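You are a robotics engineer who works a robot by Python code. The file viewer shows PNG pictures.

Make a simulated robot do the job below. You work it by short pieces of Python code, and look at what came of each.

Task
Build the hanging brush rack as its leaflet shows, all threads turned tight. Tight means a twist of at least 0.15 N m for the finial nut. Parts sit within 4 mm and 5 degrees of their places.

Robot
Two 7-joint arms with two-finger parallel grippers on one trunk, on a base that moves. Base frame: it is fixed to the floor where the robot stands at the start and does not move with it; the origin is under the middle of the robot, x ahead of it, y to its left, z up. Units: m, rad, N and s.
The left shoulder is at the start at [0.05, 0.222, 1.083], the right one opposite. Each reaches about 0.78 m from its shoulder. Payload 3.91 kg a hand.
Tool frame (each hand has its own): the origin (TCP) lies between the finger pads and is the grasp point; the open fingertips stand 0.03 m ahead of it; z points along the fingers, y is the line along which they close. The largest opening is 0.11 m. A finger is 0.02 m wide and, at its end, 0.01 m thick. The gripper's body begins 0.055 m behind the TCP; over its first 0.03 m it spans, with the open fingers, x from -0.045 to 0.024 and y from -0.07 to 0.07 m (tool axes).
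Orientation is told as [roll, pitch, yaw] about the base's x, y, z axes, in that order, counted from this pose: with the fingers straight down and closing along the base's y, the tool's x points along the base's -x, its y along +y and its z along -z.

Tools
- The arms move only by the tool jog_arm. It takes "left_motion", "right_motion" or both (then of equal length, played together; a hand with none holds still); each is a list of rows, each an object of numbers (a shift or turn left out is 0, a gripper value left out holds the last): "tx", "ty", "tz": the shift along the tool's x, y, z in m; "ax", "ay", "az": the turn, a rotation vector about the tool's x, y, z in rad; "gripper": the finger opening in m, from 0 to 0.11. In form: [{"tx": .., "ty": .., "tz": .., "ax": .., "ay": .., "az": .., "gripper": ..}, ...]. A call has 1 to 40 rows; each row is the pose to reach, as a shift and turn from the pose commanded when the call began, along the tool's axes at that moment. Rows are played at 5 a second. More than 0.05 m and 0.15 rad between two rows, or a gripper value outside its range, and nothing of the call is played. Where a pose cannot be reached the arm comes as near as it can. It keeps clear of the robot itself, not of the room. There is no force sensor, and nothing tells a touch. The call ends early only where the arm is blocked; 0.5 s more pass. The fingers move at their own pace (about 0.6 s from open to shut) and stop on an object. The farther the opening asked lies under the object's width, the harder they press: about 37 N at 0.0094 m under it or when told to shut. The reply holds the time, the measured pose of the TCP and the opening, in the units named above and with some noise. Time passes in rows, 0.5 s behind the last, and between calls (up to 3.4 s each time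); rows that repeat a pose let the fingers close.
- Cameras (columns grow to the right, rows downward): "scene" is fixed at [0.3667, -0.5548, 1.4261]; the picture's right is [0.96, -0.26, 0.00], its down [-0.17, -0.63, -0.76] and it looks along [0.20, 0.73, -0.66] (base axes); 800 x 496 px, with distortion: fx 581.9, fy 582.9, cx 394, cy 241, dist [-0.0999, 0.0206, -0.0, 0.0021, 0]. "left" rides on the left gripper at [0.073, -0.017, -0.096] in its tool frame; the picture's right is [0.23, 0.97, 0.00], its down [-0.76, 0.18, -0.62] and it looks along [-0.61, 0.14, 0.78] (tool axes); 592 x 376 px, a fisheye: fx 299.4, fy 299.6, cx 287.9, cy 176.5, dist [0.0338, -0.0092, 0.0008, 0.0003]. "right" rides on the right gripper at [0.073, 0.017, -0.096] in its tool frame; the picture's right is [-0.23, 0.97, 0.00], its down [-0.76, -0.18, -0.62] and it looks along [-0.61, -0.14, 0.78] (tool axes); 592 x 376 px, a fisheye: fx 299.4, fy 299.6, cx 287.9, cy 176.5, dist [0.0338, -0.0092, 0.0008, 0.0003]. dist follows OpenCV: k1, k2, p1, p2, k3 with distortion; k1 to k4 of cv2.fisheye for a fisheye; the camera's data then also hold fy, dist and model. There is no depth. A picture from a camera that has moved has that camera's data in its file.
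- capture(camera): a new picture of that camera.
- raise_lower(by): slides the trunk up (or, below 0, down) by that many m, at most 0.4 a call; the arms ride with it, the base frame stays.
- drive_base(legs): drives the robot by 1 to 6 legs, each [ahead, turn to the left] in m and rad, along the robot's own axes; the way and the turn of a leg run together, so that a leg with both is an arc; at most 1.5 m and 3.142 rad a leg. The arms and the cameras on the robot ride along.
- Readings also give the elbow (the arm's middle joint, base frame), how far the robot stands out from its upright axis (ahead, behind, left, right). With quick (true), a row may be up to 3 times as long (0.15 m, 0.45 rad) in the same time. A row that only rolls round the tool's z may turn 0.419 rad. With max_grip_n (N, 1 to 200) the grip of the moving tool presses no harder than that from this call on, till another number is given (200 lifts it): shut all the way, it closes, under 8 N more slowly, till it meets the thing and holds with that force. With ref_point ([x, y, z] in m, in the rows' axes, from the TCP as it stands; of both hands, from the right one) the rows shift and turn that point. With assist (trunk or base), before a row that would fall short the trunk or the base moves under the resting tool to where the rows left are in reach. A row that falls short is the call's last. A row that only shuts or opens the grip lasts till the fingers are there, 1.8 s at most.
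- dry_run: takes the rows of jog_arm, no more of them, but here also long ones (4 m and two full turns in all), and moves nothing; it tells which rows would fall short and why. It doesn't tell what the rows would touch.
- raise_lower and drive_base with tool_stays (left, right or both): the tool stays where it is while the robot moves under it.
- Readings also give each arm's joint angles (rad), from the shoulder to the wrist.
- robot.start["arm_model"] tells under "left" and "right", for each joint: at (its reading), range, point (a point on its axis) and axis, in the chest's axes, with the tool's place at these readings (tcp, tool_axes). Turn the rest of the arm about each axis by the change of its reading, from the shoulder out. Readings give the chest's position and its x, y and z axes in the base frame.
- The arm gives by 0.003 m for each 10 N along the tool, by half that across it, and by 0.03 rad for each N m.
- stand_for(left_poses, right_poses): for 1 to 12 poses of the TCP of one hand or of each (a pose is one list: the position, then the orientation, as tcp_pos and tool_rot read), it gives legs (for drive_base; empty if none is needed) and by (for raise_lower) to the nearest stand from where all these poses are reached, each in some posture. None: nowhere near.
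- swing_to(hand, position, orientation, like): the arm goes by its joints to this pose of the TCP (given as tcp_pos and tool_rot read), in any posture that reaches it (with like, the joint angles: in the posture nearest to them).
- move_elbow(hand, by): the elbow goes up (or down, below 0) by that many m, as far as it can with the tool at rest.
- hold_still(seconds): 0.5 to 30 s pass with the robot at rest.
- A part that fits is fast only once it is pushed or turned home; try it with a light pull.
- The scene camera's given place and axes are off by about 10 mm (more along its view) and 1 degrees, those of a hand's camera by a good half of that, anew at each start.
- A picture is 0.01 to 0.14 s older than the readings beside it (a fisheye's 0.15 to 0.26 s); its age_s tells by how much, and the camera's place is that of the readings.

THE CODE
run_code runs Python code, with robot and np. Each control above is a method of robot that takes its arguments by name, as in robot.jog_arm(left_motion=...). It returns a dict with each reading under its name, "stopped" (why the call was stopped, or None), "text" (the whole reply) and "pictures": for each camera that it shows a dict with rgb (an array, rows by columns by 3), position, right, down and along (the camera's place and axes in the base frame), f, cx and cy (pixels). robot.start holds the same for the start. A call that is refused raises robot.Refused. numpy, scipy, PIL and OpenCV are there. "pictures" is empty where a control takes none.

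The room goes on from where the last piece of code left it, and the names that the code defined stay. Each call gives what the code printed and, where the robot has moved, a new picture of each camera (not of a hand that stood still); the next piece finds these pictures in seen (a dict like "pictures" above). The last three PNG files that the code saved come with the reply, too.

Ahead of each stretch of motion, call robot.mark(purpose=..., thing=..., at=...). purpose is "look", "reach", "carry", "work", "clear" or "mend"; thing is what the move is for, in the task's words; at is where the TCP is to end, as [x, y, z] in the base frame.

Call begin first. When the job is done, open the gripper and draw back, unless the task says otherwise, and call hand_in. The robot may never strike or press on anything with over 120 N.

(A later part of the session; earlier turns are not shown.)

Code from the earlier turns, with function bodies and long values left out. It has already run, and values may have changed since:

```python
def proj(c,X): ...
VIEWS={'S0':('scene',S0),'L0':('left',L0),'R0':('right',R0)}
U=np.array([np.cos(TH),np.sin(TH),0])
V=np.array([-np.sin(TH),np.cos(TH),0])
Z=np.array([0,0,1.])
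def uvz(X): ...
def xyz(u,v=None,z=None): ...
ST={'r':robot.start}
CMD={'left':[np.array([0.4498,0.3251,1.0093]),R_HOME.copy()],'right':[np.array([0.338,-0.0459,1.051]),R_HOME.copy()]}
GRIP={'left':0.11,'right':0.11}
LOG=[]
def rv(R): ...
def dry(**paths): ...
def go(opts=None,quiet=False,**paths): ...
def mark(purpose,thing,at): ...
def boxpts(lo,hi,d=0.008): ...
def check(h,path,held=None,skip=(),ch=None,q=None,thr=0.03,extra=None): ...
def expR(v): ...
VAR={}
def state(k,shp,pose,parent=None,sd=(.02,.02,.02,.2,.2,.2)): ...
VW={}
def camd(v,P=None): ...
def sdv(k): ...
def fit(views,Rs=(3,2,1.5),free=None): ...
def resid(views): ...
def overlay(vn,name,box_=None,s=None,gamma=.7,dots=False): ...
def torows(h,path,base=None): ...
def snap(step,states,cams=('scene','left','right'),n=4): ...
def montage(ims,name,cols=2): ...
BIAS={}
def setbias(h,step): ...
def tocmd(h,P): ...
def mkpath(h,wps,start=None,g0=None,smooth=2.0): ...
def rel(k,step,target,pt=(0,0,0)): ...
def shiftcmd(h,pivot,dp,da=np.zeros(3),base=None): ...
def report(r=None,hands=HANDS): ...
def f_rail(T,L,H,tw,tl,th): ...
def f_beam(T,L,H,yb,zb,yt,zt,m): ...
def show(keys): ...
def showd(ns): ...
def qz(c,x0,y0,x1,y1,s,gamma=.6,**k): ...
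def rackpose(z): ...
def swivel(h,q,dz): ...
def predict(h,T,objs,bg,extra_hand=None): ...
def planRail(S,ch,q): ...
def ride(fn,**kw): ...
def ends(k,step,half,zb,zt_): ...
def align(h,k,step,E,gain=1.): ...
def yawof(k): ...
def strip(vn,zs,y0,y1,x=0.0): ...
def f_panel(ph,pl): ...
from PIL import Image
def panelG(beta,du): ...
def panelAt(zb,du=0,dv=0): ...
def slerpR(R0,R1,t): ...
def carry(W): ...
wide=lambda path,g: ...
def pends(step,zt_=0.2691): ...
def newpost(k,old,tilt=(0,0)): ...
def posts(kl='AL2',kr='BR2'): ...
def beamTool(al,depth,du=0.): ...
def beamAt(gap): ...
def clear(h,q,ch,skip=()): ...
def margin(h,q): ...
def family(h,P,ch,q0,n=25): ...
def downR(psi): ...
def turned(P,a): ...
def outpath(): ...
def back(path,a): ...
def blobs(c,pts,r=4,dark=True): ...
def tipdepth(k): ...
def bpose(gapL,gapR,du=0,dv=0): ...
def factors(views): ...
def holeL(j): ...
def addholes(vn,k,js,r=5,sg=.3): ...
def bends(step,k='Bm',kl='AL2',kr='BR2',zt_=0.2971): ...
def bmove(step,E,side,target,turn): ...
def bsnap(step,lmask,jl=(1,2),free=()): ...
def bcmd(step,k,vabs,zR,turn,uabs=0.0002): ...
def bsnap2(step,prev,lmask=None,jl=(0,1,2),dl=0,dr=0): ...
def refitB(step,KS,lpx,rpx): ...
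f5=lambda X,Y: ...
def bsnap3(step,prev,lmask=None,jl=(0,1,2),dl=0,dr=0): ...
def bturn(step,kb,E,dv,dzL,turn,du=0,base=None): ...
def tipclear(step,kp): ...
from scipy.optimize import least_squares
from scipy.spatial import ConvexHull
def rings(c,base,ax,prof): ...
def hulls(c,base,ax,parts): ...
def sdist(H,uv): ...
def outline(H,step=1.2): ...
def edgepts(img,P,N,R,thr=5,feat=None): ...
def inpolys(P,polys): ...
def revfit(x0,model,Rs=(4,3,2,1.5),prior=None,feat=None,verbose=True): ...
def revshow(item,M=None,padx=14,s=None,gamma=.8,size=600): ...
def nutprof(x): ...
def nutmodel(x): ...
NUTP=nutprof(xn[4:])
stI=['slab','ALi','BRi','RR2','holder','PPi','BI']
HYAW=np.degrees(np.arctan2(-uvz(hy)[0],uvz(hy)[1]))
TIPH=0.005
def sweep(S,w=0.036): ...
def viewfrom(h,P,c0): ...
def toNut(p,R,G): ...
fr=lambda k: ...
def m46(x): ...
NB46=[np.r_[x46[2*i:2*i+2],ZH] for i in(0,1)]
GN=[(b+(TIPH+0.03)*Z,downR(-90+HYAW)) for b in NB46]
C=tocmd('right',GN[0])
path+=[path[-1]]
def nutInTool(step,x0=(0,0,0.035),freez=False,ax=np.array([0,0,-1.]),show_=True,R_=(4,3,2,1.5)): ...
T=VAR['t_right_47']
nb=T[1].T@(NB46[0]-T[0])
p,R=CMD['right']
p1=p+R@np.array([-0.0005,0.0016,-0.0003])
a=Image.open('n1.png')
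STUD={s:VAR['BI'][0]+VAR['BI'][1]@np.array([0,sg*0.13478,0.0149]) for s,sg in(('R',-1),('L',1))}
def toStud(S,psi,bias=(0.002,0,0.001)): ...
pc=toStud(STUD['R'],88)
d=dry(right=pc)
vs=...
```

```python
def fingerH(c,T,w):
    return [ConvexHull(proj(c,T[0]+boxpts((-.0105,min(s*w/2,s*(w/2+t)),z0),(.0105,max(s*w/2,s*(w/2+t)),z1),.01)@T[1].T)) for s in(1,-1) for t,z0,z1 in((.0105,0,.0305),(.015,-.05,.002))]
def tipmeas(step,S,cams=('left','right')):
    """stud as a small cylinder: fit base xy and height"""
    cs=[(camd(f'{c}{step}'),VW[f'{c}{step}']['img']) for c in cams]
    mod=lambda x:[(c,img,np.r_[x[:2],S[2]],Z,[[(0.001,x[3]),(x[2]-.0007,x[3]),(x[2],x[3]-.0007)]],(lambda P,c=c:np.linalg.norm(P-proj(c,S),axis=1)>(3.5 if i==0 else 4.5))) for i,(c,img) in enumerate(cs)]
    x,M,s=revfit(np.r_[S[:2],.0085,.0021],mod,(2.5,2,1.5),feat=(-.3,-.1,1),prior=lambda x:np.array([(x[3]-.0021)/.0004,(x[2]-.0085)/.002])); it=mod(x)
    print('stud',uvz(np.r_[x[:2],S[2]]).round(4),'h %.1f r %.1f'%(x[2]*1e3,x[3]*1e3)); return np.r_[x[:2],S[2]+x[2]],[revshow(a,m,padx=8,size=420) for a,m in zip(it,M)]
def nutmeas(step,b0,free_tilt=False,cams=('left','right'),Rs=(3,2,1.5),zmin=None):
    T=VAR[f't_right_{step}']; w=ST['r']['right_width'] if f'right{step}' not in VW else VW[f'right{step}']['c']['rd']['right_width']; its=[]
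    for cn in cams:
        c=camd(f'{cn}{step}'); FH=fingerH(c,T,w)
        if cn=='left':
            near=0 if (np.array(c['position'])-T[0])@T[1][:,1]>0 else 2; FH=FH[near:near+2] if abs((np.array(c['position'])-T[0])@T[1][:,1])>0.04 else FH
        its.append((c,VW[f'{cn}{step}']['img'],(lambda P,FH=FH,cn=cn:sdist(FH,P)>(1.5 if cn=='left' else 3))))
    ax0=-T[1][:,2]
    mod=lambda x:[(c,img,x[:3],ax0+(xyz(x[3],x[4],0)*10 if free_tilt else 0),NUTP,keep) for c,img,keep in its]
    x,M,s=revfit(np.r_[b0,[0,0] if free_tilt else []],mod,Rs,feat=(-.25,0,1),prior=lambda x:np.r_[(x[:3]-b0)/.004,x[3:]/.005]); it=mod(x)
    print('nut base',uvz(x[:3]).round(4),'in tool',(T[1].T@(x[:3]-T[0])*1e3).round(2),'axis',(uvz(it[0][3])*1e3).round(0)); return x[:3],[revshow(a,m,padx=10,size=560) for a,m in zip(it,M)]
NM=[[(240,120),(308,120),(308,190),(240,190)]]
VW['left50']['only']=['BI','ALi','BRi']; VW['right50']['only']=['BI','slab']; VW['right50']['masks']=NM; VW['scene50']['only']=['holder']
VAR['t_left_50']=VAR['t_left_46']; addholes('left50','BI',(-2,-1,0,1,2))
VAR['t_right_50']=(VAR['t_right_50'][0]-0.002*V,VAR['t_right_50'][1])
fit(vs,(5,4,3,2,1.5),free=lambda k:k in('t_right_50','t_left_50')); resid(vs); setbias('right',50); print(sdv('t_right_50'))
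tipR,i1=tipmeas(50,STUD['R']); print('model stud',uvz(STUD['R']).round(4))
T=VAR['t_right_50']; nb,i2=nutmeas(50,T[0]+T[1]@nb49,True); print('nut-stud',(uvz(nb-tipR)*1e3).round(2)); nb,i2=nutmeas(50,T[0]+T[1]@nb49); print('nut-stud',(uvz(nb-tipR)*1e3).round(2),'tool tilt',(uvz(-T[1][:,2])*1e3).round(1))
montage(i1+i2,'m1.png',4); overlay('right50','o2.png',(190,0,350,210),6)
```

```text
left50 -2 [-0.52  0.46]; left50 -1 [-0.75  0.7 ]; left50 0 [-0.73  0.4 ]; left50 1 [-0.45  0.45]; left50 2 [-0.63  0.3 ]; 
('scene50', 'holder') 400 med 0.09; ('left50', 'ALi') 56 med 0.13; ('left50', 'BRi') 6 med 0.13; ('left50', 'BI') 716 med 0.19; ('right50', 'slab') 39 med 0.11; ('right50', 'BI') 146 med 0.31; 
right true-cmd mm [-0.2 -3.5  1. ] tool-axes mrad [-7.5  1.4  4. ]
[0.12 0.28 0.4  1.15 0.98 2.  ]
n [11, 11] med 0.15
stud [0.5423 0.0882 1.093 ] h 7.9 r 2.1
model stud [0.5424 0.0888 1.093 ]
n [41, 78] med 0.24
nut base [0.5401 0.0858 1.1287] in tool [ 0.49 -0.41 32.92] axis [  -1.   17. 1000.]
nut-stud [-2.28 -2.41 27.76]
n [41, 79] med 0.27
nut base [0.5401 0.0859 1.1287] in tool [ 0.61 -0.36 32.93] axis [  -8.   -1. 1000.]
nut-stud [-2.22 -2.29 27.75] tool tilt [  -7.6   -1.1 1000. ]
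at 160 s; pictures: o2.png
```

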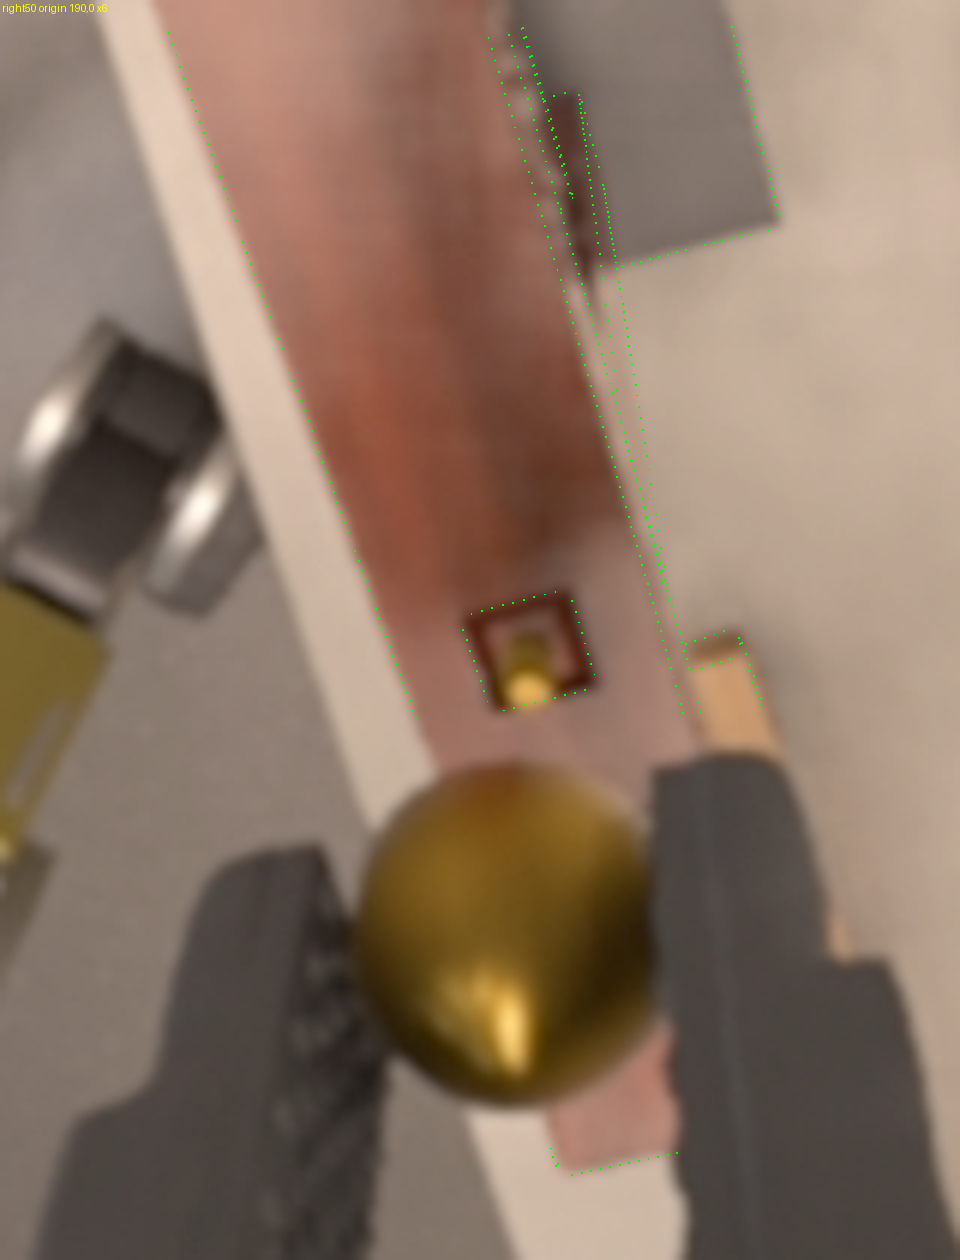

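```python
montage(i1+i2,'m1.png',2); qz(VW['left50']['c'],85,35,150,115,14,.7).save('z1.png')
```

```text
at 160 s; pictures: m1.png, z1.png
```

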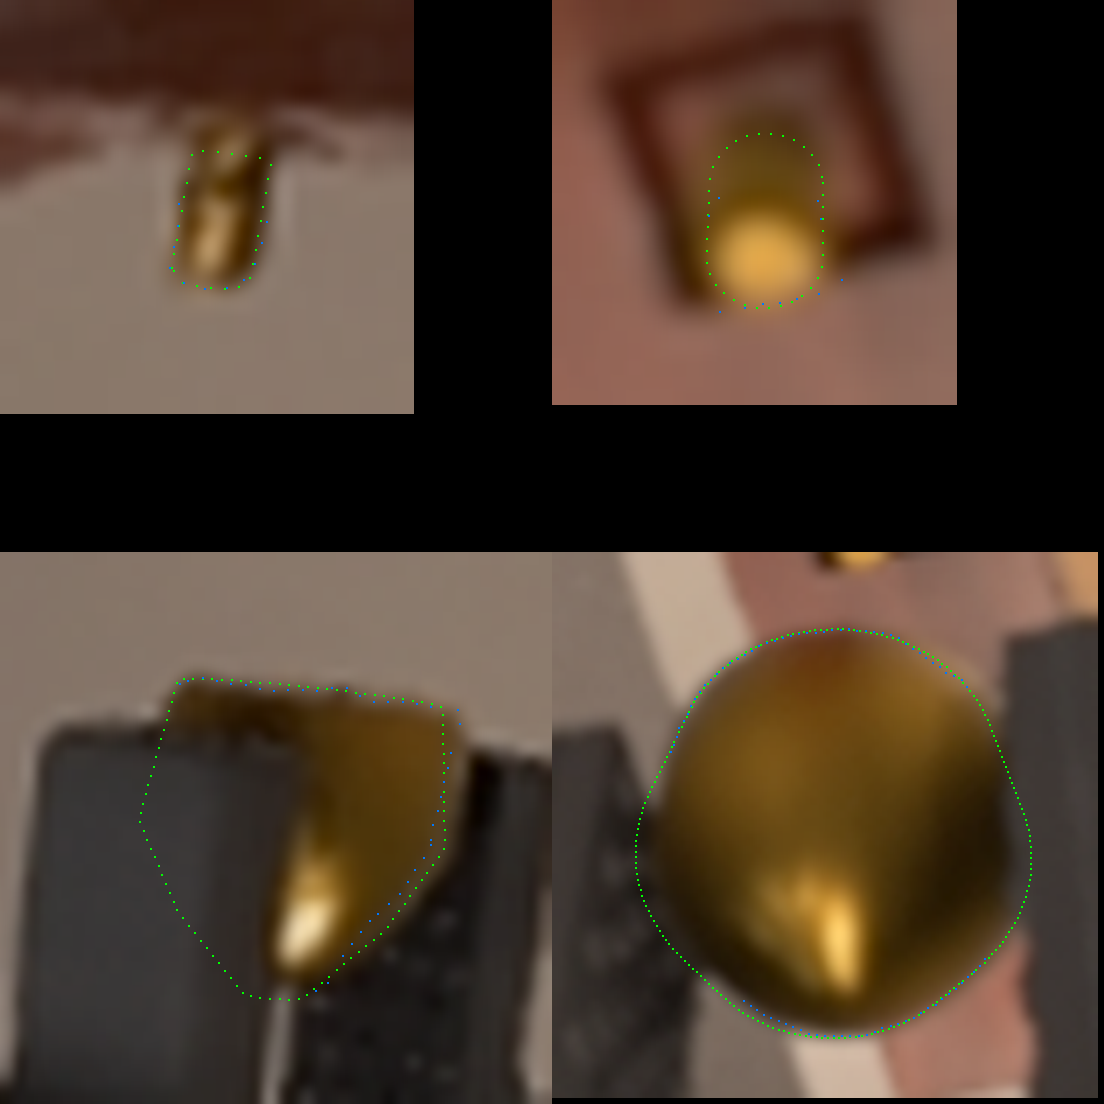

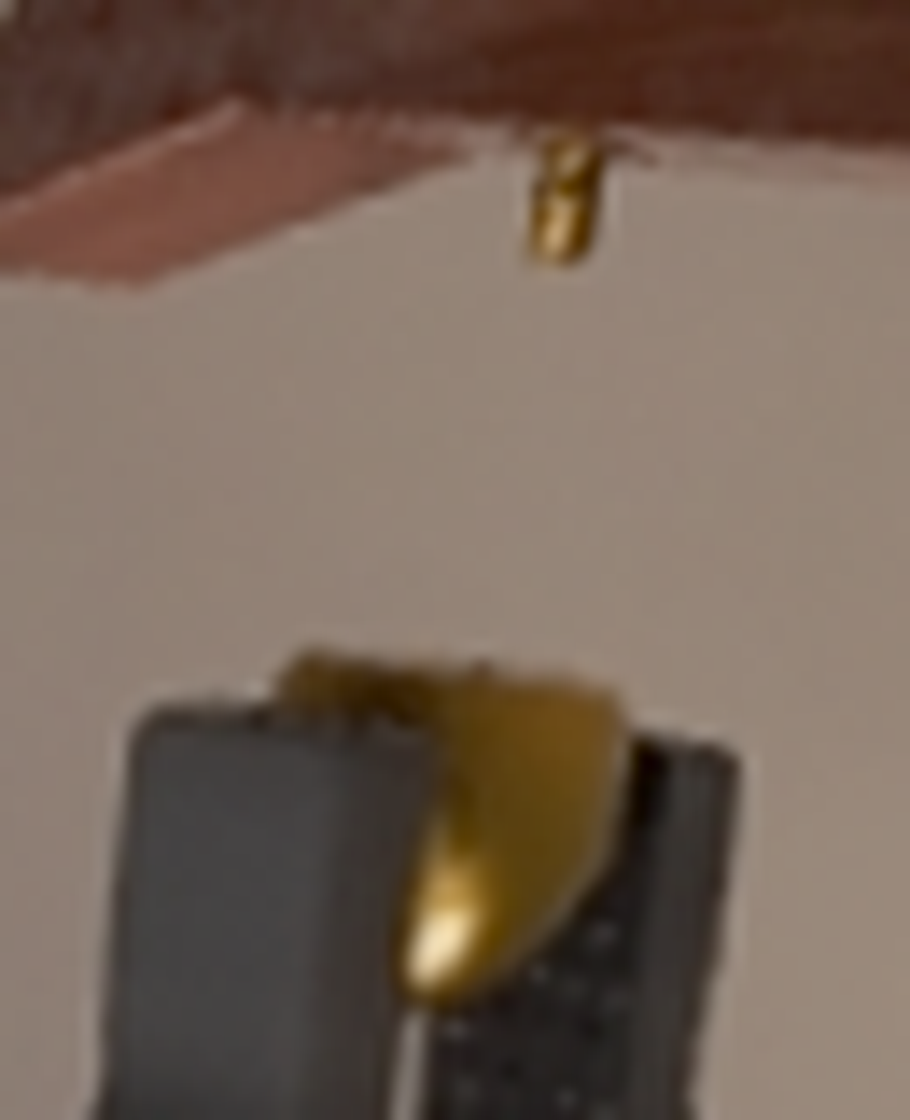

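```python
def nutmeas(step,b0,free_tilt=False,cams=('left','right'),Rs=(3,2,1.5),prof=None,quiet=False):
    T=VAR[f't_right_{step}']; w=VW[f'right{step}']['c']['rd']['right_width']; its=[]
    for cn in cams:
        c=camd(f'{cn}{step}'); FH=fingerH(c,T,w); im=VW[f'{cn}{step}']['img']
        if cn=='left':
            yy=(np.array(c['position'])-T[0])@T[1][:,1]
            if abs(yy)>0.04: FH=FH[0:2] if yy>0 else FH[2:4]
        its.append((c,im,(lambda P,FH=FH,cn=cn:sdist(FH,P)>(1.5 if cn=='left' else 3))))
    ax0=-T[1][:,2]; n=5 if free_tilt else 3
    mod=lambda x:[(c,img,x[:3],ax0+(xyz(x[3],x[4],0)*10 if free_tilt else 0),NUTP if prof is None else [list(x[n:].reshape(-1,2))],keep) for c,img,keep in its]
    x0=np.r_[b0,[0,0] if free_tilt else [],[] if prof is None else np.ravel(prof)]; sg=np.r_[[.004]*3,[.005]*(n-3),[] if prof is None else [1e-5]+[.0015]*(len(np.ravel(prof))-1)]
    x,M,s=revfit(x0,mod,Rs,feat=(-.3,-.7,1),prior=lambda x:(x-x0)/sg,verbose=not quiet); it=mod(x)
    if not quiet: print('nut base',uvz(x[:3]).round(4),'in tool',(T[1].T@(x[:3]-T[0])*1e3).round(2),'axis',(uvz(it[0][3])*1e3).round(0))
    if prof is not None: print((x[n:].reshape(-1,2)*1e3).round(1).tolist()); ST['prof']=x[n:].reshape(-1,2)
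    return x[:3],[revshow(a,m,padx=10,size=560) for a,m in zip(it,M)]
nb,i2=nutmeas(50,nb,prof=[(0,.0108),(.002,.0116),(.011,.0122),(.018,.0084),(.0238,.0024)]); print('nut-stud',(uvz(nb-tipR)*1e3).round(2))
NUTP_old=NUTP; NUTP=[[tuple(a) for a in ST['prof']]]
nb2,i3=nutmeas(50,nb,True); montage(i2+i3,'m1.png',2)
```

```text
n [32, 23] med 0.15
nut base [0.5416 0.0852 1.1295] in tool [-0.09  1.15 32.08] axis [  -8.   -1. 1000.]
[[0.0, 10.9], [5.1, 12.5], [11.1, 12.2], [16.9, 8.2], [21.0, 2.3]]
nut-stud [-0.75 -3.04 28.62]
n [31, 23] med 0.14
nut base [0.5416 0.0852 1.1295] in tool [-0.06  1.15 32.06] axis [  -6.   -4. 1000.]
at 160 s; pictures: m1.png
```

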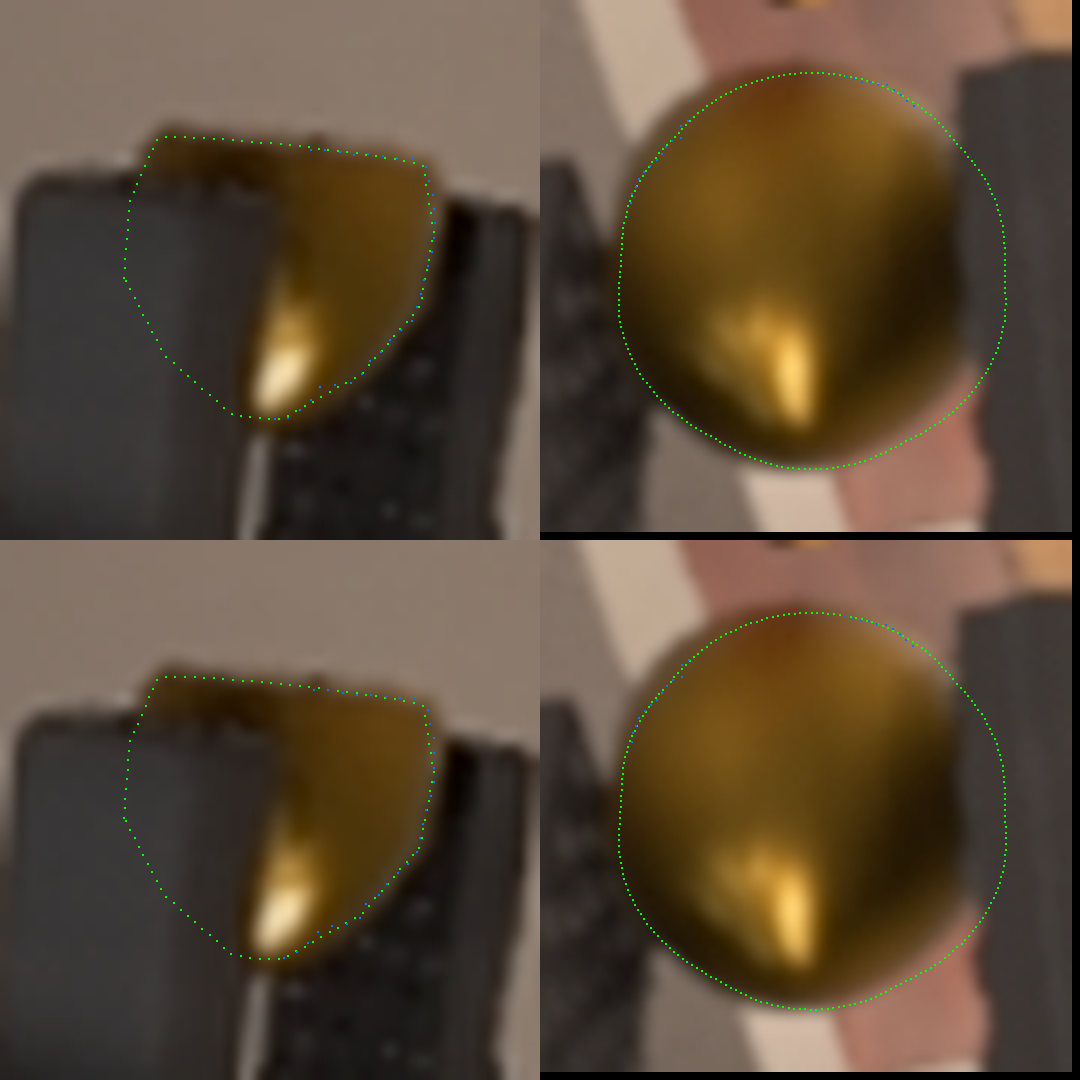

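```python
NUTP=[[(0,.0113),(.002,.0119),(.011,.0123),(.0179,.0085),(.024,.0024)]]
def revfit(x0,model,Rs=(4,3,2,1.5),prior=None,feat=None,verbose=True):
    x=np.array(x0,float)
    for R in Rs:
        M=[]
        for i,(c,img,b,a,parts,keep) in enumerate(model(x)):
            P,N=outline(hulls(c,b,a,parts))
            if keep is not None: m=keep(P); P,N=P[m],N[m]
            M.append(edgepts(img,P,N,R,feat=feat[i] if isinstance(feat,list) else feat))
        def f(xx): return np.concatenate([sdist(hulls(c,b,a,parts),m) for (c,img,b,a,parts,keep),m in zip(model(xx),M) if len(m)]+([prior(xx)] if prior else []))
        s=least_squares(f,x,loss='cauchy',f_scale=.4,x_scale=1e-3,jac=lambda xx:np.array([(f(xx+d)-f(xx-d))/6e-5 for d in np.eye(len(x))*3e-5]).T,max_nfev=15); x=s.x
    if verbose: print('n',[len(m) for m in M],'med %.2f'%np.median(np.abs(s.fun)))
    return x,M,s
def nutmeas(step,b0,free_tilt=False,cams=('left','right'),Rs=(3,2,1.5),quiet=False,ztop=None,held=True,ax0=None):
    T=VAR[f't_right_{step}']; w=VW[f'{cams[0]}{step}']['c']['rd']['right_width']; its=[]
    for cn in cams:
        c=camd(f'{cn}{step}'); FH=fingerH(c,T,w); im=VW[f'{cn}{step}']['img']
        if cn=='left':
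            yy=(np.array(c['position'])-T[0])@T[1][:,1]
            if abs(yy)>0.04: FH=FH[0:2] if yy>0 else FH[2:4]
        its.append((c,im,(lambda P,FH=FH,cn=cn:sdist(FH,P)>(1.5 if cn=='left' else 3))))
    ax0=-T[1][:,2] if ax0 is None else ax0; n=5 if free_tilt else 3
    mod=lambda x:[(c,img,x[:3],ax0+(xyz(x[3],x[4],0)*10 if free_tilt else 0),NUTP,keep) for c,img,keep in its]
    x0=np.r_[b0,[0,0] if free_tilt else []]; sg=np.r_[[.004]*3,[.005]*(n-3)]
    x,M,s=revfit(x0,mod,Rs,feat=[None if c=='left' else (-.1,.2,1) for c in cams],prior=lambda x:(x-x0)/sg,verbose=not quiet); it=mod(x)
    if not quiet: print('nut base',uvz(x[:3]).round(4),'in tool',(T[1].T@(x[:3]-T[0])*1e3).round(2),'axis',(uvz(it[0][3])*1e3).round(0))
    return x[:3],[revshow(a,m,padx=16,size=700) for a,m in zip(it,M)]
nb,i2=nutmeas(50,T[0]+T[1]@np.array([0,0,.033])); e=nb-tipR; print('nut-stud',(uvz(e)*1e3).round(2)); NIT=T[1].T@(nb-T[0])
C=shiftcmd('right',nb,-e+0.002*Z,np.cross(-T[1][:,2],Z)); p,R=CMD['right']
mid=C[0]+0.014*Z
path=mkpath('right',[dict(p=mid,R=C[1],n=1.6),dict(p=C[0],v=0.006)],smooth=1); path+=[path[-1]]
r=go(right=path)
def nsnap(step,prevleft,nm=True):
    vs=snap(step,stI); VW[f'left{step}']['only']=['BI','ALi','BRi']; VW[f'right{step}']['only']=['BI','slab']; VW[f'right{step}']['masks']=NM; VW[f'scene{step}']['only']=['holder']
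    VAR[f't_left_{step}']=VAR[prevleft]; addholes(f'left{step}','BI',(-2,-1,0,1,2))
    c=VIEWS[f'R{step}'][1]['cmd']['right']; VAR[f't_right_{step}']=(c[0]+BIAS['right'][0],c[1]@BIAS['right'][1])
    fit(vs,(4,3,2,1.5),free=lambda k:k in(f't_right_{step}',f't_left_{step}')); resid(vs); setbias('right',step); return vs
vs=nsnap(51,'t_left_50'); T=VAR['t_right_51']
nb,i2=nutmeas(51,T[0]+T[1]@NIT); print('nut-stud',(uvz(nb-tipR)*1e3).round(2),'tool tilt',(uvz(-T[1][:,2])*1e3).round(1),sdv('t_right_51'))
montage(i2,'m1.png',2)
```

```text
n [42, 70] med 0.26
nut base [0.5409 0.0861 1.1289] in tool [ 0.76  0.47 32.64] axis [  -8.   -1. 1000.]
nut-stud [-1.39 -2.17 28.05]
t 160.8 stopped None base [0.1491, 0.0423, 1.068] chest [0.1509, 0.0425, 1.1998]
right uvz [0.5428 0.0902 1.1363] meas-cmd mm [ 0.8 -0.7  1.8] mrad [ 5.2 -4.7 -3.2] | fk-cmd [0.1 0.2 2.1] [ 6.1 -4.1 -0.3] w 0.0237
   q [1.768, 0.841, -1.346, 2.047, 1.868, -1.829, -2.707] elbow [ 0.632 -0.175  1.244]
   chest lean (x up, y up) mrad -0.1 0.1
left51 -2 [-0.05  0.7 ]; left51 -1 [-0.24  0.87]; left51 0 [-0.17  0.67]; left51 1 [-0.05  0.64]; left51 2 [-0.3   0.59]; 
('scene51', 'holder') 399 med 0.09; ('left51', 'ALi') 56 med 0.10; ('left51', 'BRi') 6 med 0.14; ('left51', 'BI') 715 med 0.19; ('right51', 'slab') 44 med 0.08; ('right51', 'BI') 193 med 0.23; 
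right true-cmd mm [-0.9 -1.5  2.6] tool-axes mrad [-6.7  5.3  0.3]
n [40, 42] med 0.27
nut base [0.5415 0.0903 1.1041] in tool [ 0.72  0.35 33.  ] axis [   1.   -4. 1000.]
nut-stud [-0.83  2.11  3.21] tool tilt [   0.7   -3.9 1000. ] [0.13 0.49 0.36 1.5  0.88 1.45]
at 161 s; pictures: scene, right, m1.png
```

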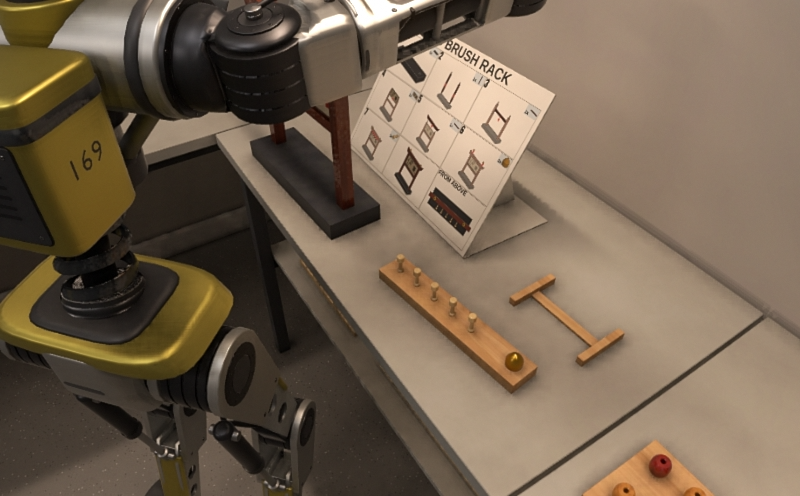

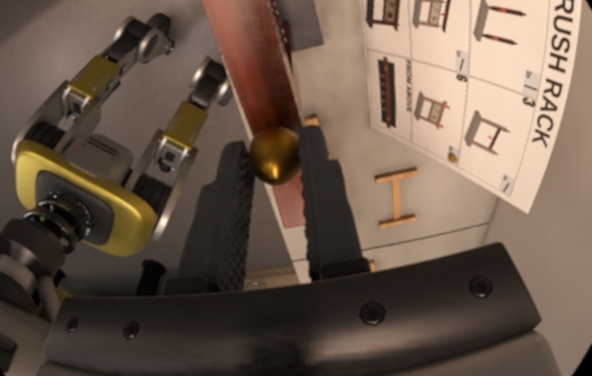

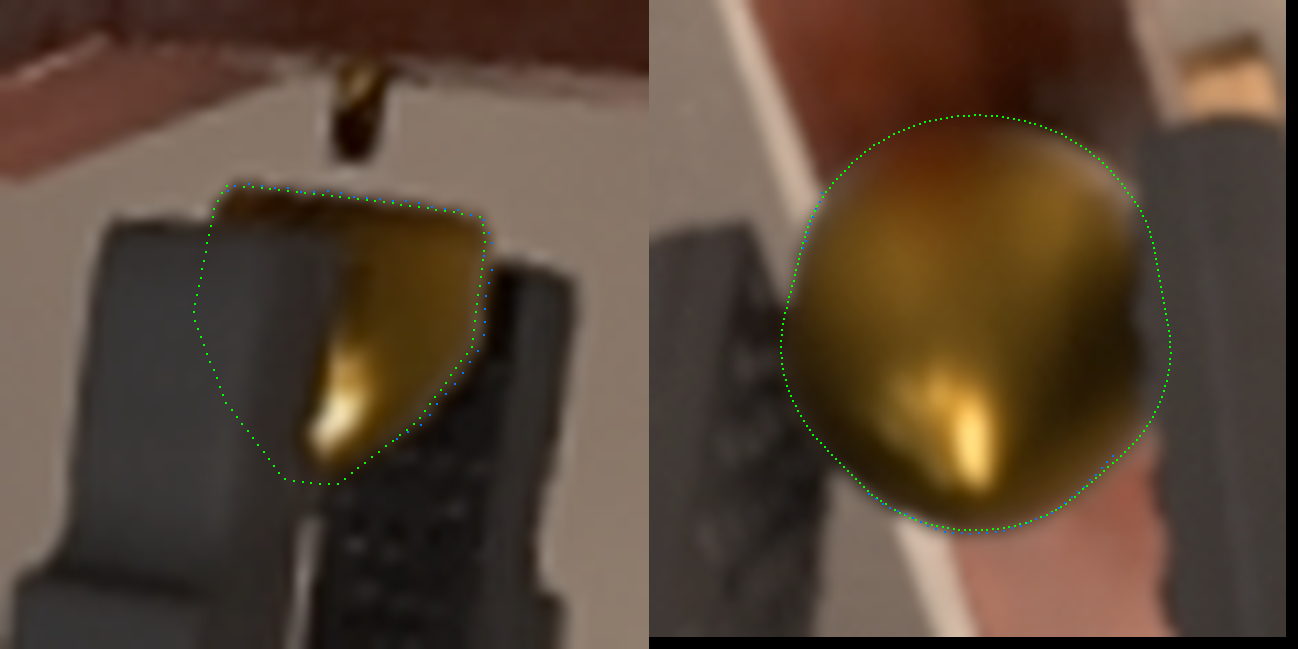

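```python
p,R=CMD['right']; d_=xyz(0.0009,-0.0019,0)
path=[(p+d_-0.0005*Z,R,0.0),(p+d_-0.002*Z,R,0.0),(p+d_-0.0038*Z,R,0.0),(p+d_-0.0052*Z,R,0.0),(p+d_-0.0052*Z,R,0.0)]
r=go(right=path)
vs=nsnap(52,'t_left_51'); T=VAR['t_right_52']
nb,i2=nutmeas(52,T[0]+T[1]@NIT); print('nut-stud',(uvz(nb-tipR)*1e3).round(2),'tool tilt',(uvz(-T[1][:,2])*1e3).round(1),sdv('t_right_52'))
montage(i2,'m1.png',2)
```

```text
t 162.0 stopped None base [0.1491, 0.0423, 1.068] chest [0.1508, 0.0425, 1.1998]
right uvz [0.545  0.0877 1.1307] meas-cmd mm [ 2.  -1.3  1.4] mrad [ 6.2 -3.8 -0.2] | fk-cmd [ 0.9 -0.5  1.5] [ 5.3 -4.4 -1.7] w 0.0237
   q [1.754, 0.855, -1.349, 2.059, 1.855, -1.822, -2.712] elbow [ 0.634 -0.176  1.243]
   chest lean (x up, y up) mrad 0.0 0.0
left52 -2 [0.09 0.85]; left52 -1 [-0.12  1.03]; left52 0 [-0.27  0.87]; left52 1 [-0.29  0.64]; left52 2 [-0.37  0.73]; 
('scene52', 'holder') 399 med 0.09; ('left52', 'ALi') 56 med 0.14; ('left52', 'BRi') 7 med 0.11; ('left52', 'BI') 705 med 0.20; ('right52', 'slab') 45 med 0.11; ('right52', 'BI') 195 med 0.35; 
right true-cmd mm [-1.1 -1.1 -0.3] tool-axes mrad [-8.9  3.5  2. ]
n [38, 34] med 0.25
nut base [0.542  0.0892 1.0964] in tool [ 1.18  0.   32.58] axis [  -1.   -2. 1000.]
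nut-stud [-0.34  1.02 -4.47] tool tilt [  -1.4   -2.  1000. ] [0.14 0.51 0.38 1.53 0.9  1.54]
at 162 s; pictures: scene, right, m1.png
```

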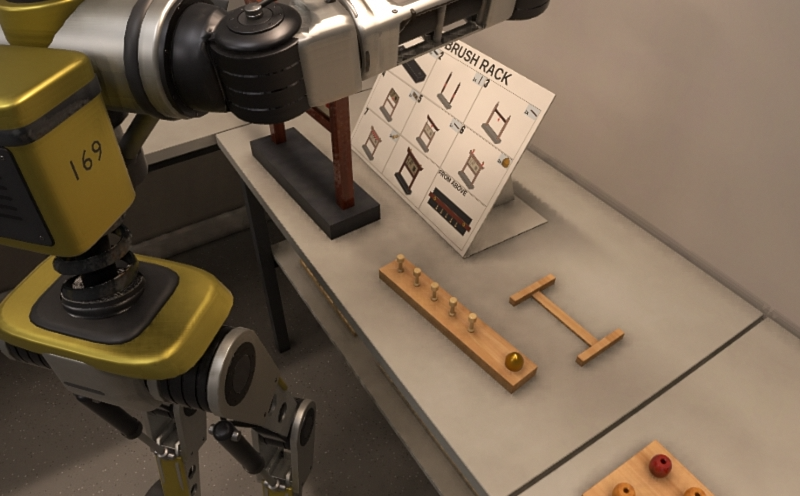

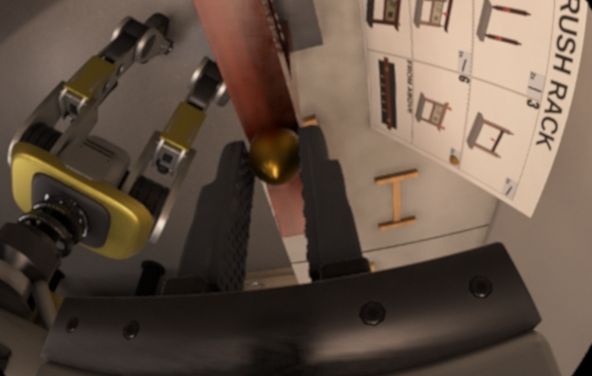

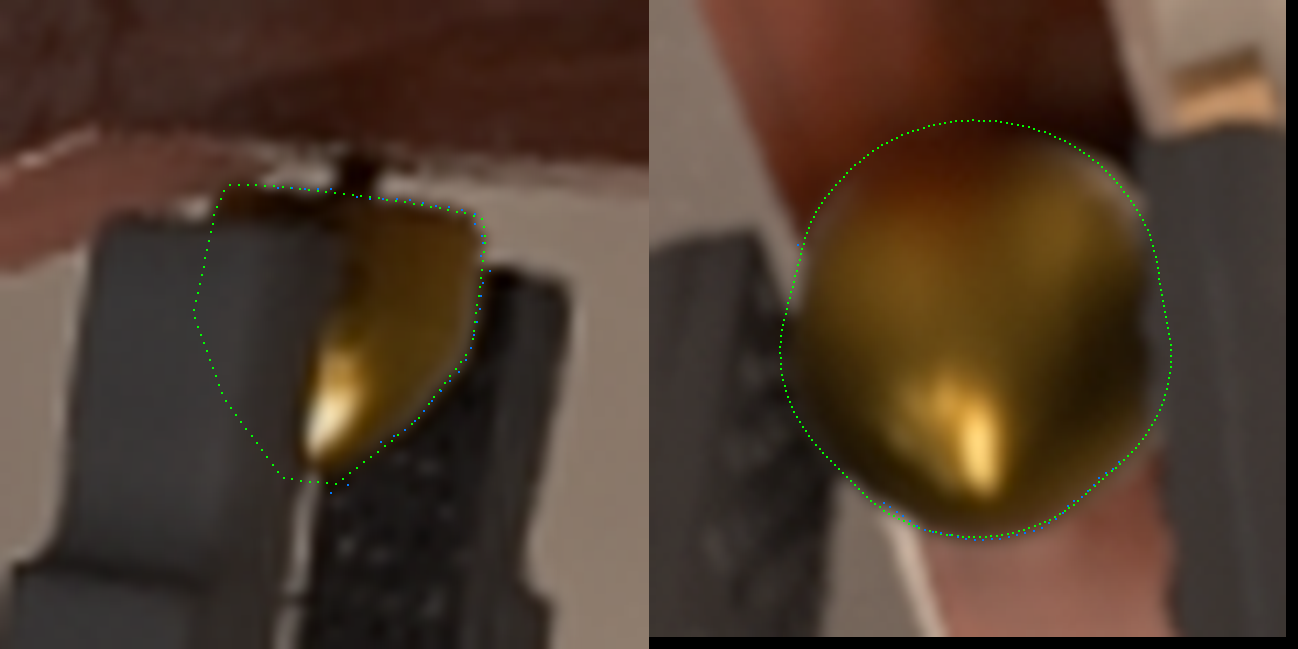

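```python
def roll(total,dz0=0.,dz1=0.,g=0.0,step=0.405,start=None,dxy=np.zeros(3)):
    """rows that roll round the tool's z (positive = clockwise from above), eased at both ends"""
    p,R=start or CMD['right']; n=int(np.ceil(abs(total)/step))+1; w=np.ones(n); w[0]=w[-1]=0.5; a=np.cumsum(w)/w.sum()
    return [(p-(dz0*min(1,(i+1)/2)+dz1*t)*Z+dxy*t,R@expR(np.array([0,0,total*t])),g) for i,t in enumerate(a)]
def gorows(path,opts=None,quiet=False):
    base=CMD['right']; rows=torows('right',path)
    r=robot.jog_arm(right_motion=rows,**(opts or {})); ST['r']=r; LOG.append({k:v for k,v in r.items() if k!='pictures'}); CMD['right']=[path[-1][0].copy(),path[-1][1].copy()]; GRIP['right']=path[-1][2]
    if r['stopped']: print('STOPPED',r['text'])
    if not quiet: report(r,('right',))
    return r
path=roll(5.5,0.0015,0.0008); path+=[path[-1]]
print([round(x['az'],2) for x in torows('right',path)],[round(x['ax'],4) for x in torows('right',path)][:3]); d=dry(right=path)
mark('work','finial nut',path[-1][0])
r=gorows(path)
vs=snap(53,stI); VW['left53']['only']=['BI','ALi','BRi']; VAR['t_left_53']=VAR['t_left_52']
montage([qz(VW[f'left{s}']['c'],85,25,165,105,10,.7) for s in(52,53)],'m1.png',2); overlay('right53','o2.png',None,2)
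```

```text
[0.2, 0.59, 0.98, 1.38, 1.77, 2.16, 2.55, 2.95, 3.34, 3.73, 4.12, 4.52, 4.91, 5.3, 5.5, 5.5] [0.0, 0.0, -0.0]
dry 16 rows: every row is in reach
t 165.4 stopped None base [0.1491, 0.0423, 1.068] chest [0.1507, 0.0425, 1.2002]
right uvz [0.5431 0.0873 1.1295] meas-cmd mm [ 0.2 -1.7  2.5] mrad [ 4.8 -4.2  1.6] | fk-cmd [ 0.9 -0.4  3.8] [ 8.5 -5.4  0.9] w 0.0236
   q [2.217, 0.841, -1.895, 2.061, 2.021, -1.525, 2.672] elbow [ 0.608 -0.194  1.325]
   chest lean (x up, y up) mrad 0.0 -0.1
at 165 s; pictures: scene, right, m1.png, o2.png
```

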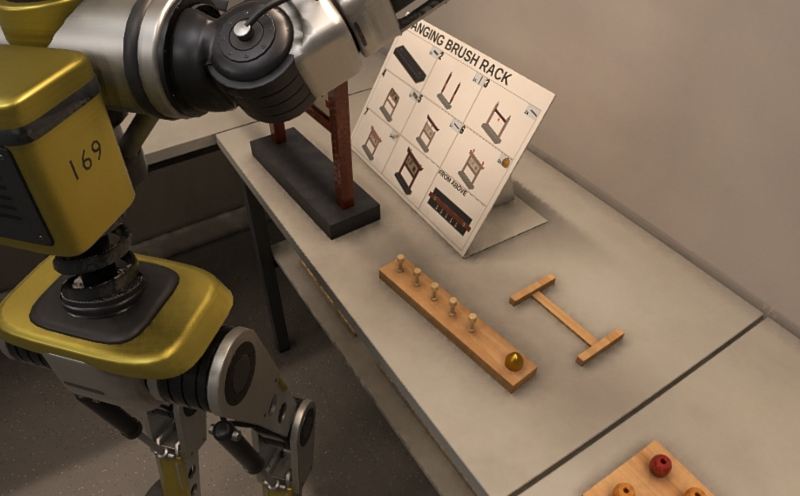

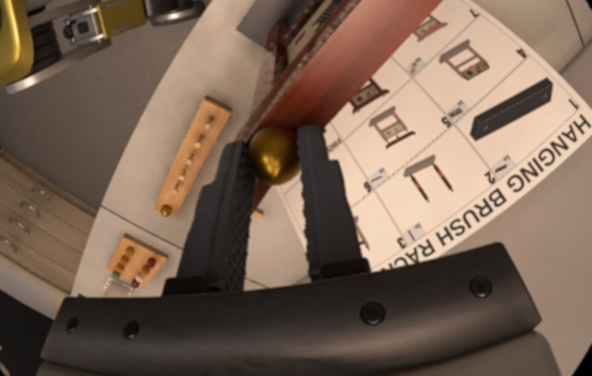

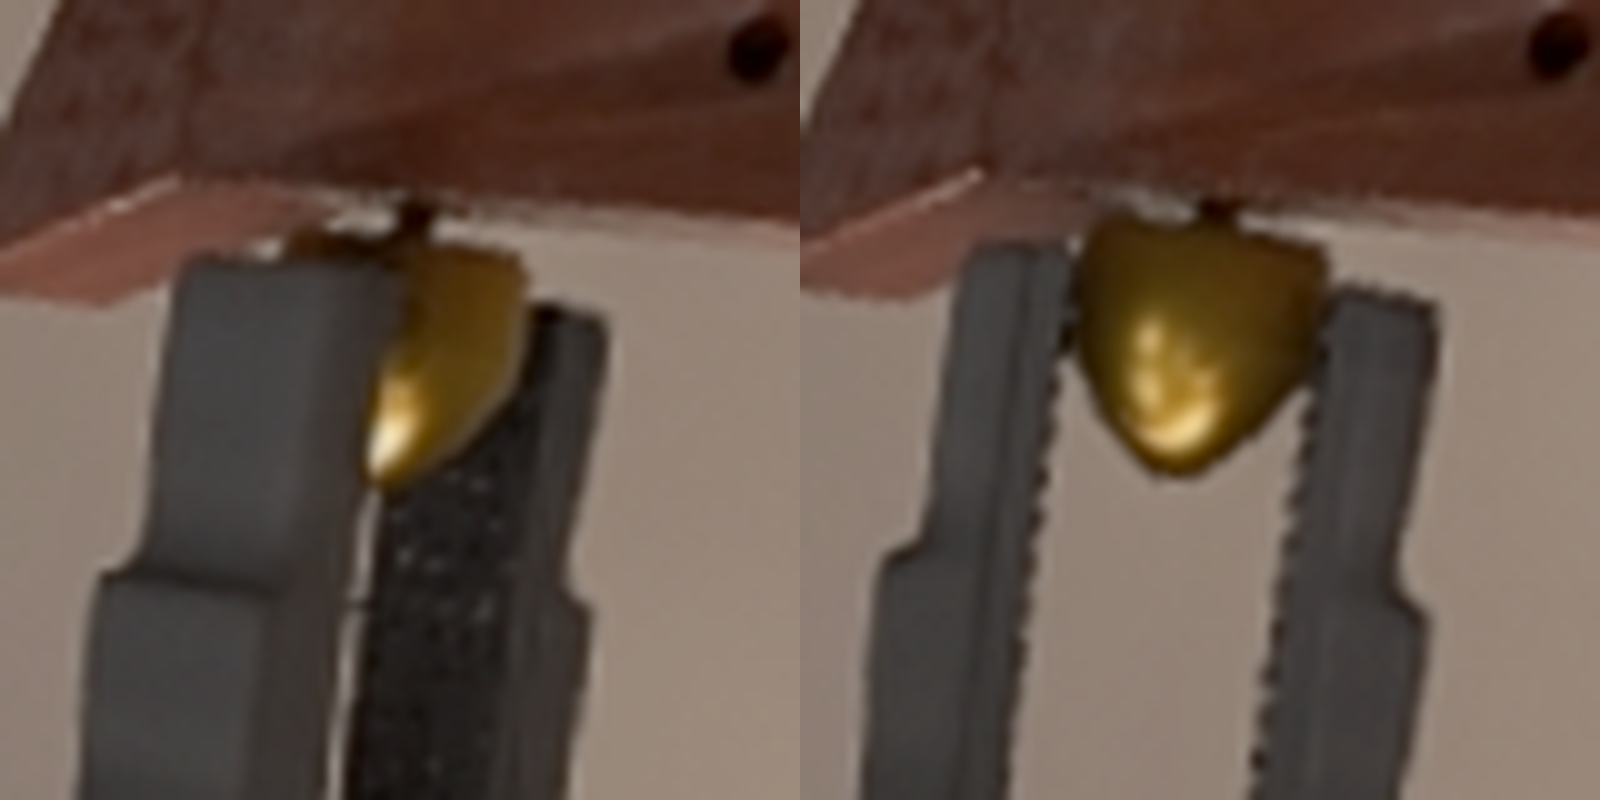

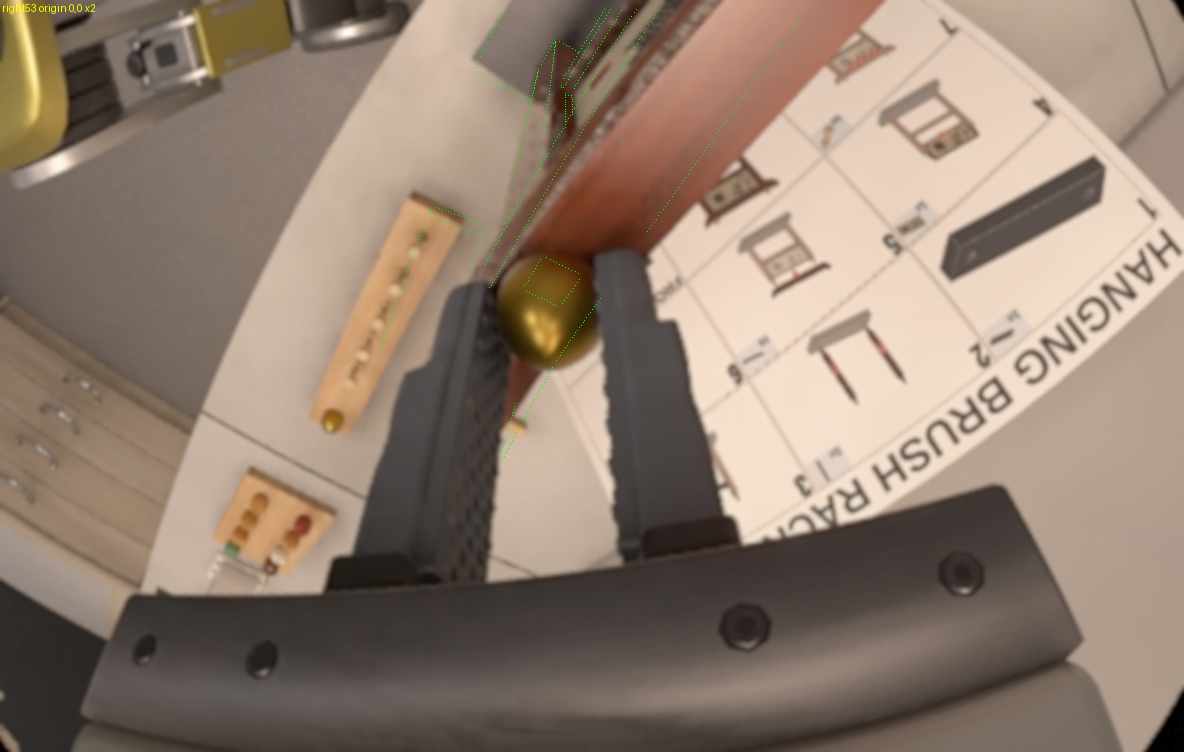

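```python
def lfit(step,prev,S,b0,js=(-2,-1,0,1,2),show_=True):
    """left camera only: beam as it stands now, then the nut's base against it"""
    vn=f'left{step}'; k=f'BI_{step}'; state(k,'beam',VAR[prev],sd=(.002,.002,.001,.003,.01,.01)); VW[vn]['states']=['ALi','BRi',k]; VW[vn]['only']=[k]; VW[vn]['opts']={}
    VAR[f't_left_{step}']=TL; c=camd(vn); u=proj(c,S)[0]; VW[vn]['masks']=[[(u[0]-30,u[1]-5),(u[0]+30,u[1]-1),(u[0]+30,u[1]+60),(u[0]-30,u[1]+60)]] if u[0]<250 else [[(u[0]-35,u[1]-14),(u[0]+35,u[1]+4),(u[0]+35,u[1]+60),(u[0]-35,u[1]+60)]]
    addholes_q(vn,k,js); fit([vn],(2.5,1.5),free=lambda q:q==k); B=VAR[k]; sg=np.sign((S-B[0])@V); S1=B[0]+B[1]@np.array([0,sg*0.13478,0.0149])
    T=VAR[f't_right_{step}']; w=VW[vn]['c']['rd']['right_width']; FH=fingerH(c,T,w); yy=(np.array(c['position'])-T[0])@T[1][:,1]
    if abs(yy)>0.04: FH=FH[0:2] if yy>0 else FH[2:4]
    los=S1-np.array(c['position']); los[2]=0; lat=np.cross(Z,los/np.linalg.norm(los))
    mod=lambda x:[(c,VW[vn]['img'],S1+x[0]*lat+x[1]*Z,Z,NUTP,lambda P:(sdist(FH,P)>1.5)&(((P-proj(c,S1+x[1]*Z)[0])@(proj(c,S1+0.02*Z)[0]-proj(c,S1)[0])>0.25*np.linalg.norm(proj(c,S1+0.02*Z)[0]-proj(c,S1)[0])**2)))]
    x,M,s=revfit([0,b0],mod,(2.5,2,1.5),verbose=False); print(f'step {step}: nut base above beam {x[1]*1e3:.2f} mm, lateral {x[0]*1e3:.2f}, n {len(M[0])} | beam end off',(uvz(S1-S)*1e3).round(2))
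    return k,x[1],revshow(mod(x)[0],M[0],padx=18,size=600)
def addholes_q(vn,k,js):
    import io,contextlib
    with contextlib.redirect_stdout(io.StringIO()): addholes(vn,k,js)
TL=VAR['t_left_52']
_,h52,a=lfit(52,'BI',STUD['R'],0.0034); _,h53,b=lfit(53,'BI',STUD['R'],0.0024)
def regrip_stroke(up,down0,down1,back=5.3,fwd=5.3,gopen=0.035):
    p,R=CMD['right']; P=[(p,R,gopen),(p+up/2*Z,R,gopen)]
    P+=roll(-back,-up/2,0,gopen,start=P[-1][:2]); P+=[P[-1]]; P+=[(*P[-1][:2],0.0)]
    P+=roll(fwd,down0,down1,0.0,start=P[-1][:2]); return P+[P[-1]]*2
path=regrip_stroke(0.003,0.001,0.001); print(len(path)); d=dry(right=path)
r=gorows(path)
vs=snap(54,stI); _,h54,c_=lfit(54,'BI',STUD['R'],h53-0.001); montage([a,b,c_],'m1.png',3)
```

```text
step 52: nut base above beam 3.19 mm, lateral 0.29, n 16 | beam end off [ 0.05 -0.08 -0.01]
step 53: nut base above beam 2.24 mm, lateral -0.32, n 22 | beam end off [ 0.22 -0.21 -0.4 ]
36
dry 36 rows: every row is in reach
t 173.8 stopped None base [0.1491, 0.0423, 1.068] chest [0.1506, 0.0424, 1.1996]
right uvz [0.5429 0.0869 1.1304] meas-cmd mm [-0.1 -2.2  2.4] mrad [ 2.6 -6.2 -2.4] | fk-cmd [-0.1 -0.9  3.1] [ 2.1 -7.5 -2.6] w 0.024
   q [2.204, 0.84, -1.876, 2.061, 2.018, -1.541, 2.684] elbow [ 0.606 -0.195  1.321]
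   chest lean (x up, y up) mrad 0.2 -0.1
step 54: nut base above beam 1.51 mm, lateral -0.23, n 22 | beam end off [-0.34 -0.04 -0.19]
at 174 s; pictures: scene, m1.png
```

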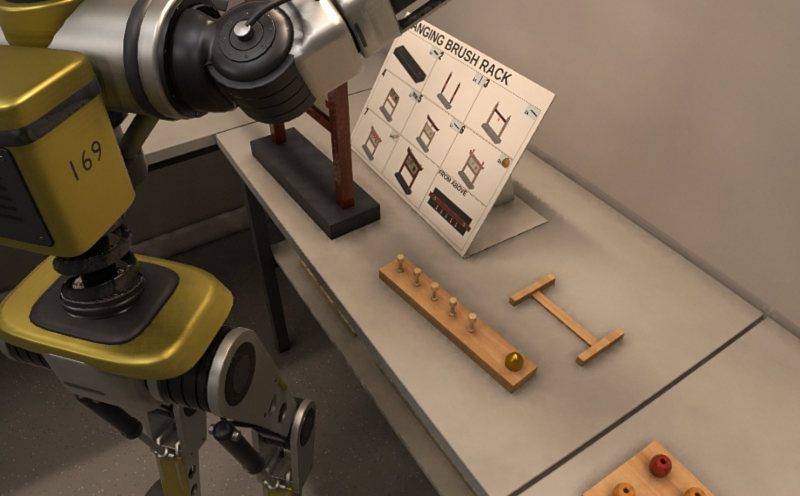

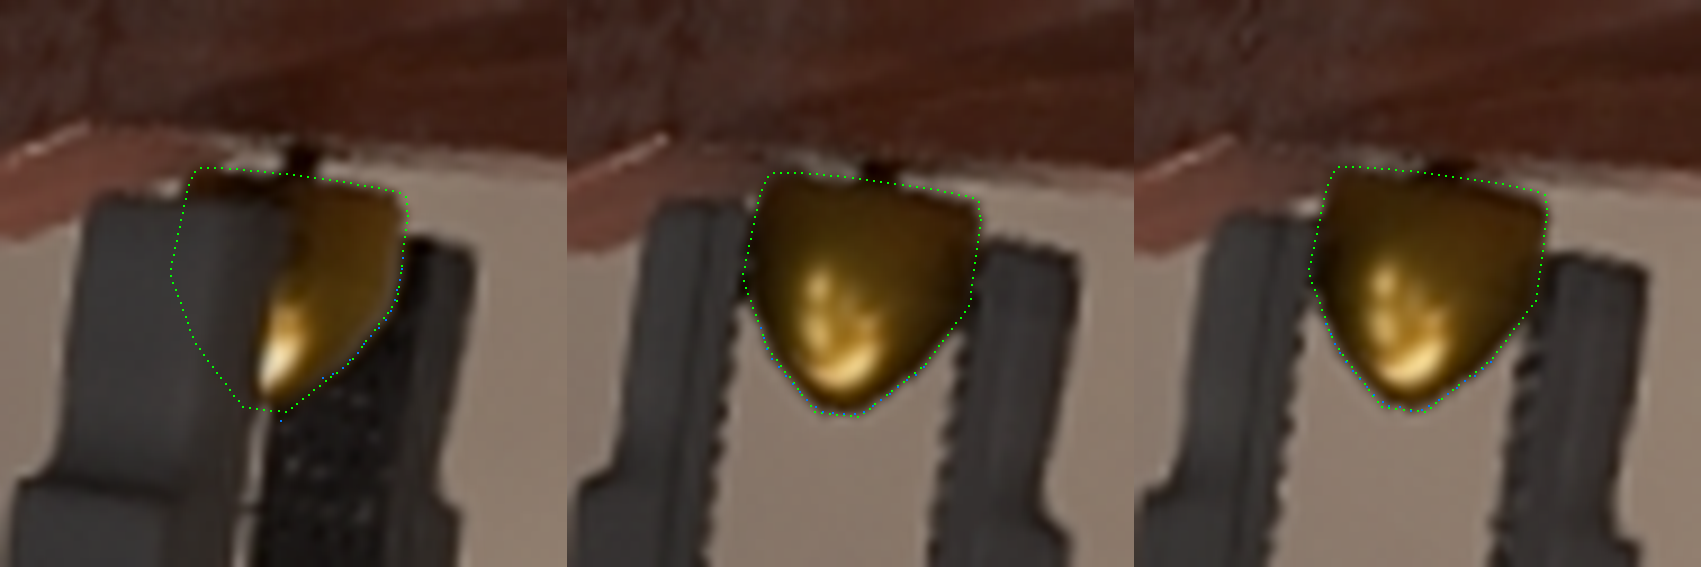

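```python
path=regrip_stroke(0.0016,0.0008,0.0008)
r=gorows(path)
vs=snap(55,stI); _,h55,a=lfit(55,'BI',STUD['R'],h54-0.0008); a.save('m1.png')
def yawlag(step):
    c=VIEWS[f'R{step}'][1]['cmd']['right']; vn=f'right{step}'; VW[vn]['only']=['holder','slab','BI']; VW[vn]['masks']=NM
    fit([vn],(4,3,2,1.5),free=lambda k:k==f't_right_{step}'); print(step,'true-cmd tool axes mrad',(rv(c[1].T@VAR[f't_right_{step}'][1])*1e3).round(1),sdv(f't_right_{step}'))
yawlag(54); yawlag(55)
```

```text
t 182.4 stopped None base [0.1491, 0.0423, 1.068] chest [0.1513, 0.0419, 1.1991]
right uvz [0.5441 0.087  1.1309] meas-cmd mm [ 1.1 -2.1  2.9] mrad [ 1.9 -4.1 -1.4] | fk-cmd [ 1.3 -1.1  4.1] [ 2.4 -5.5  0. ] w 0.024
   q [2.196, 0.841, -1.864, 2.054, 2.018, -1.55, 2.679] elbow [ 0.61  -0.192  1.316]
   chest lean (x up, y up) mrad 0.2 -0.1
step 55: nut base above beam 0.85 mm, lateral -0.08, n 22 | beam end off [ 0.58  0.03 -0.17]
54 true-cmd tool axes mrad [-7.9 -6.9 -0.8] [0.25 0.52 0.36 1.32 1.   1.04]
55 true-cmd tool axes mrad [-3.3 -1.9 -0.5] [0.29 0.58 0.81 1.66 1.04 1.28]
at 182 s; pictures: scene, m1.png
```

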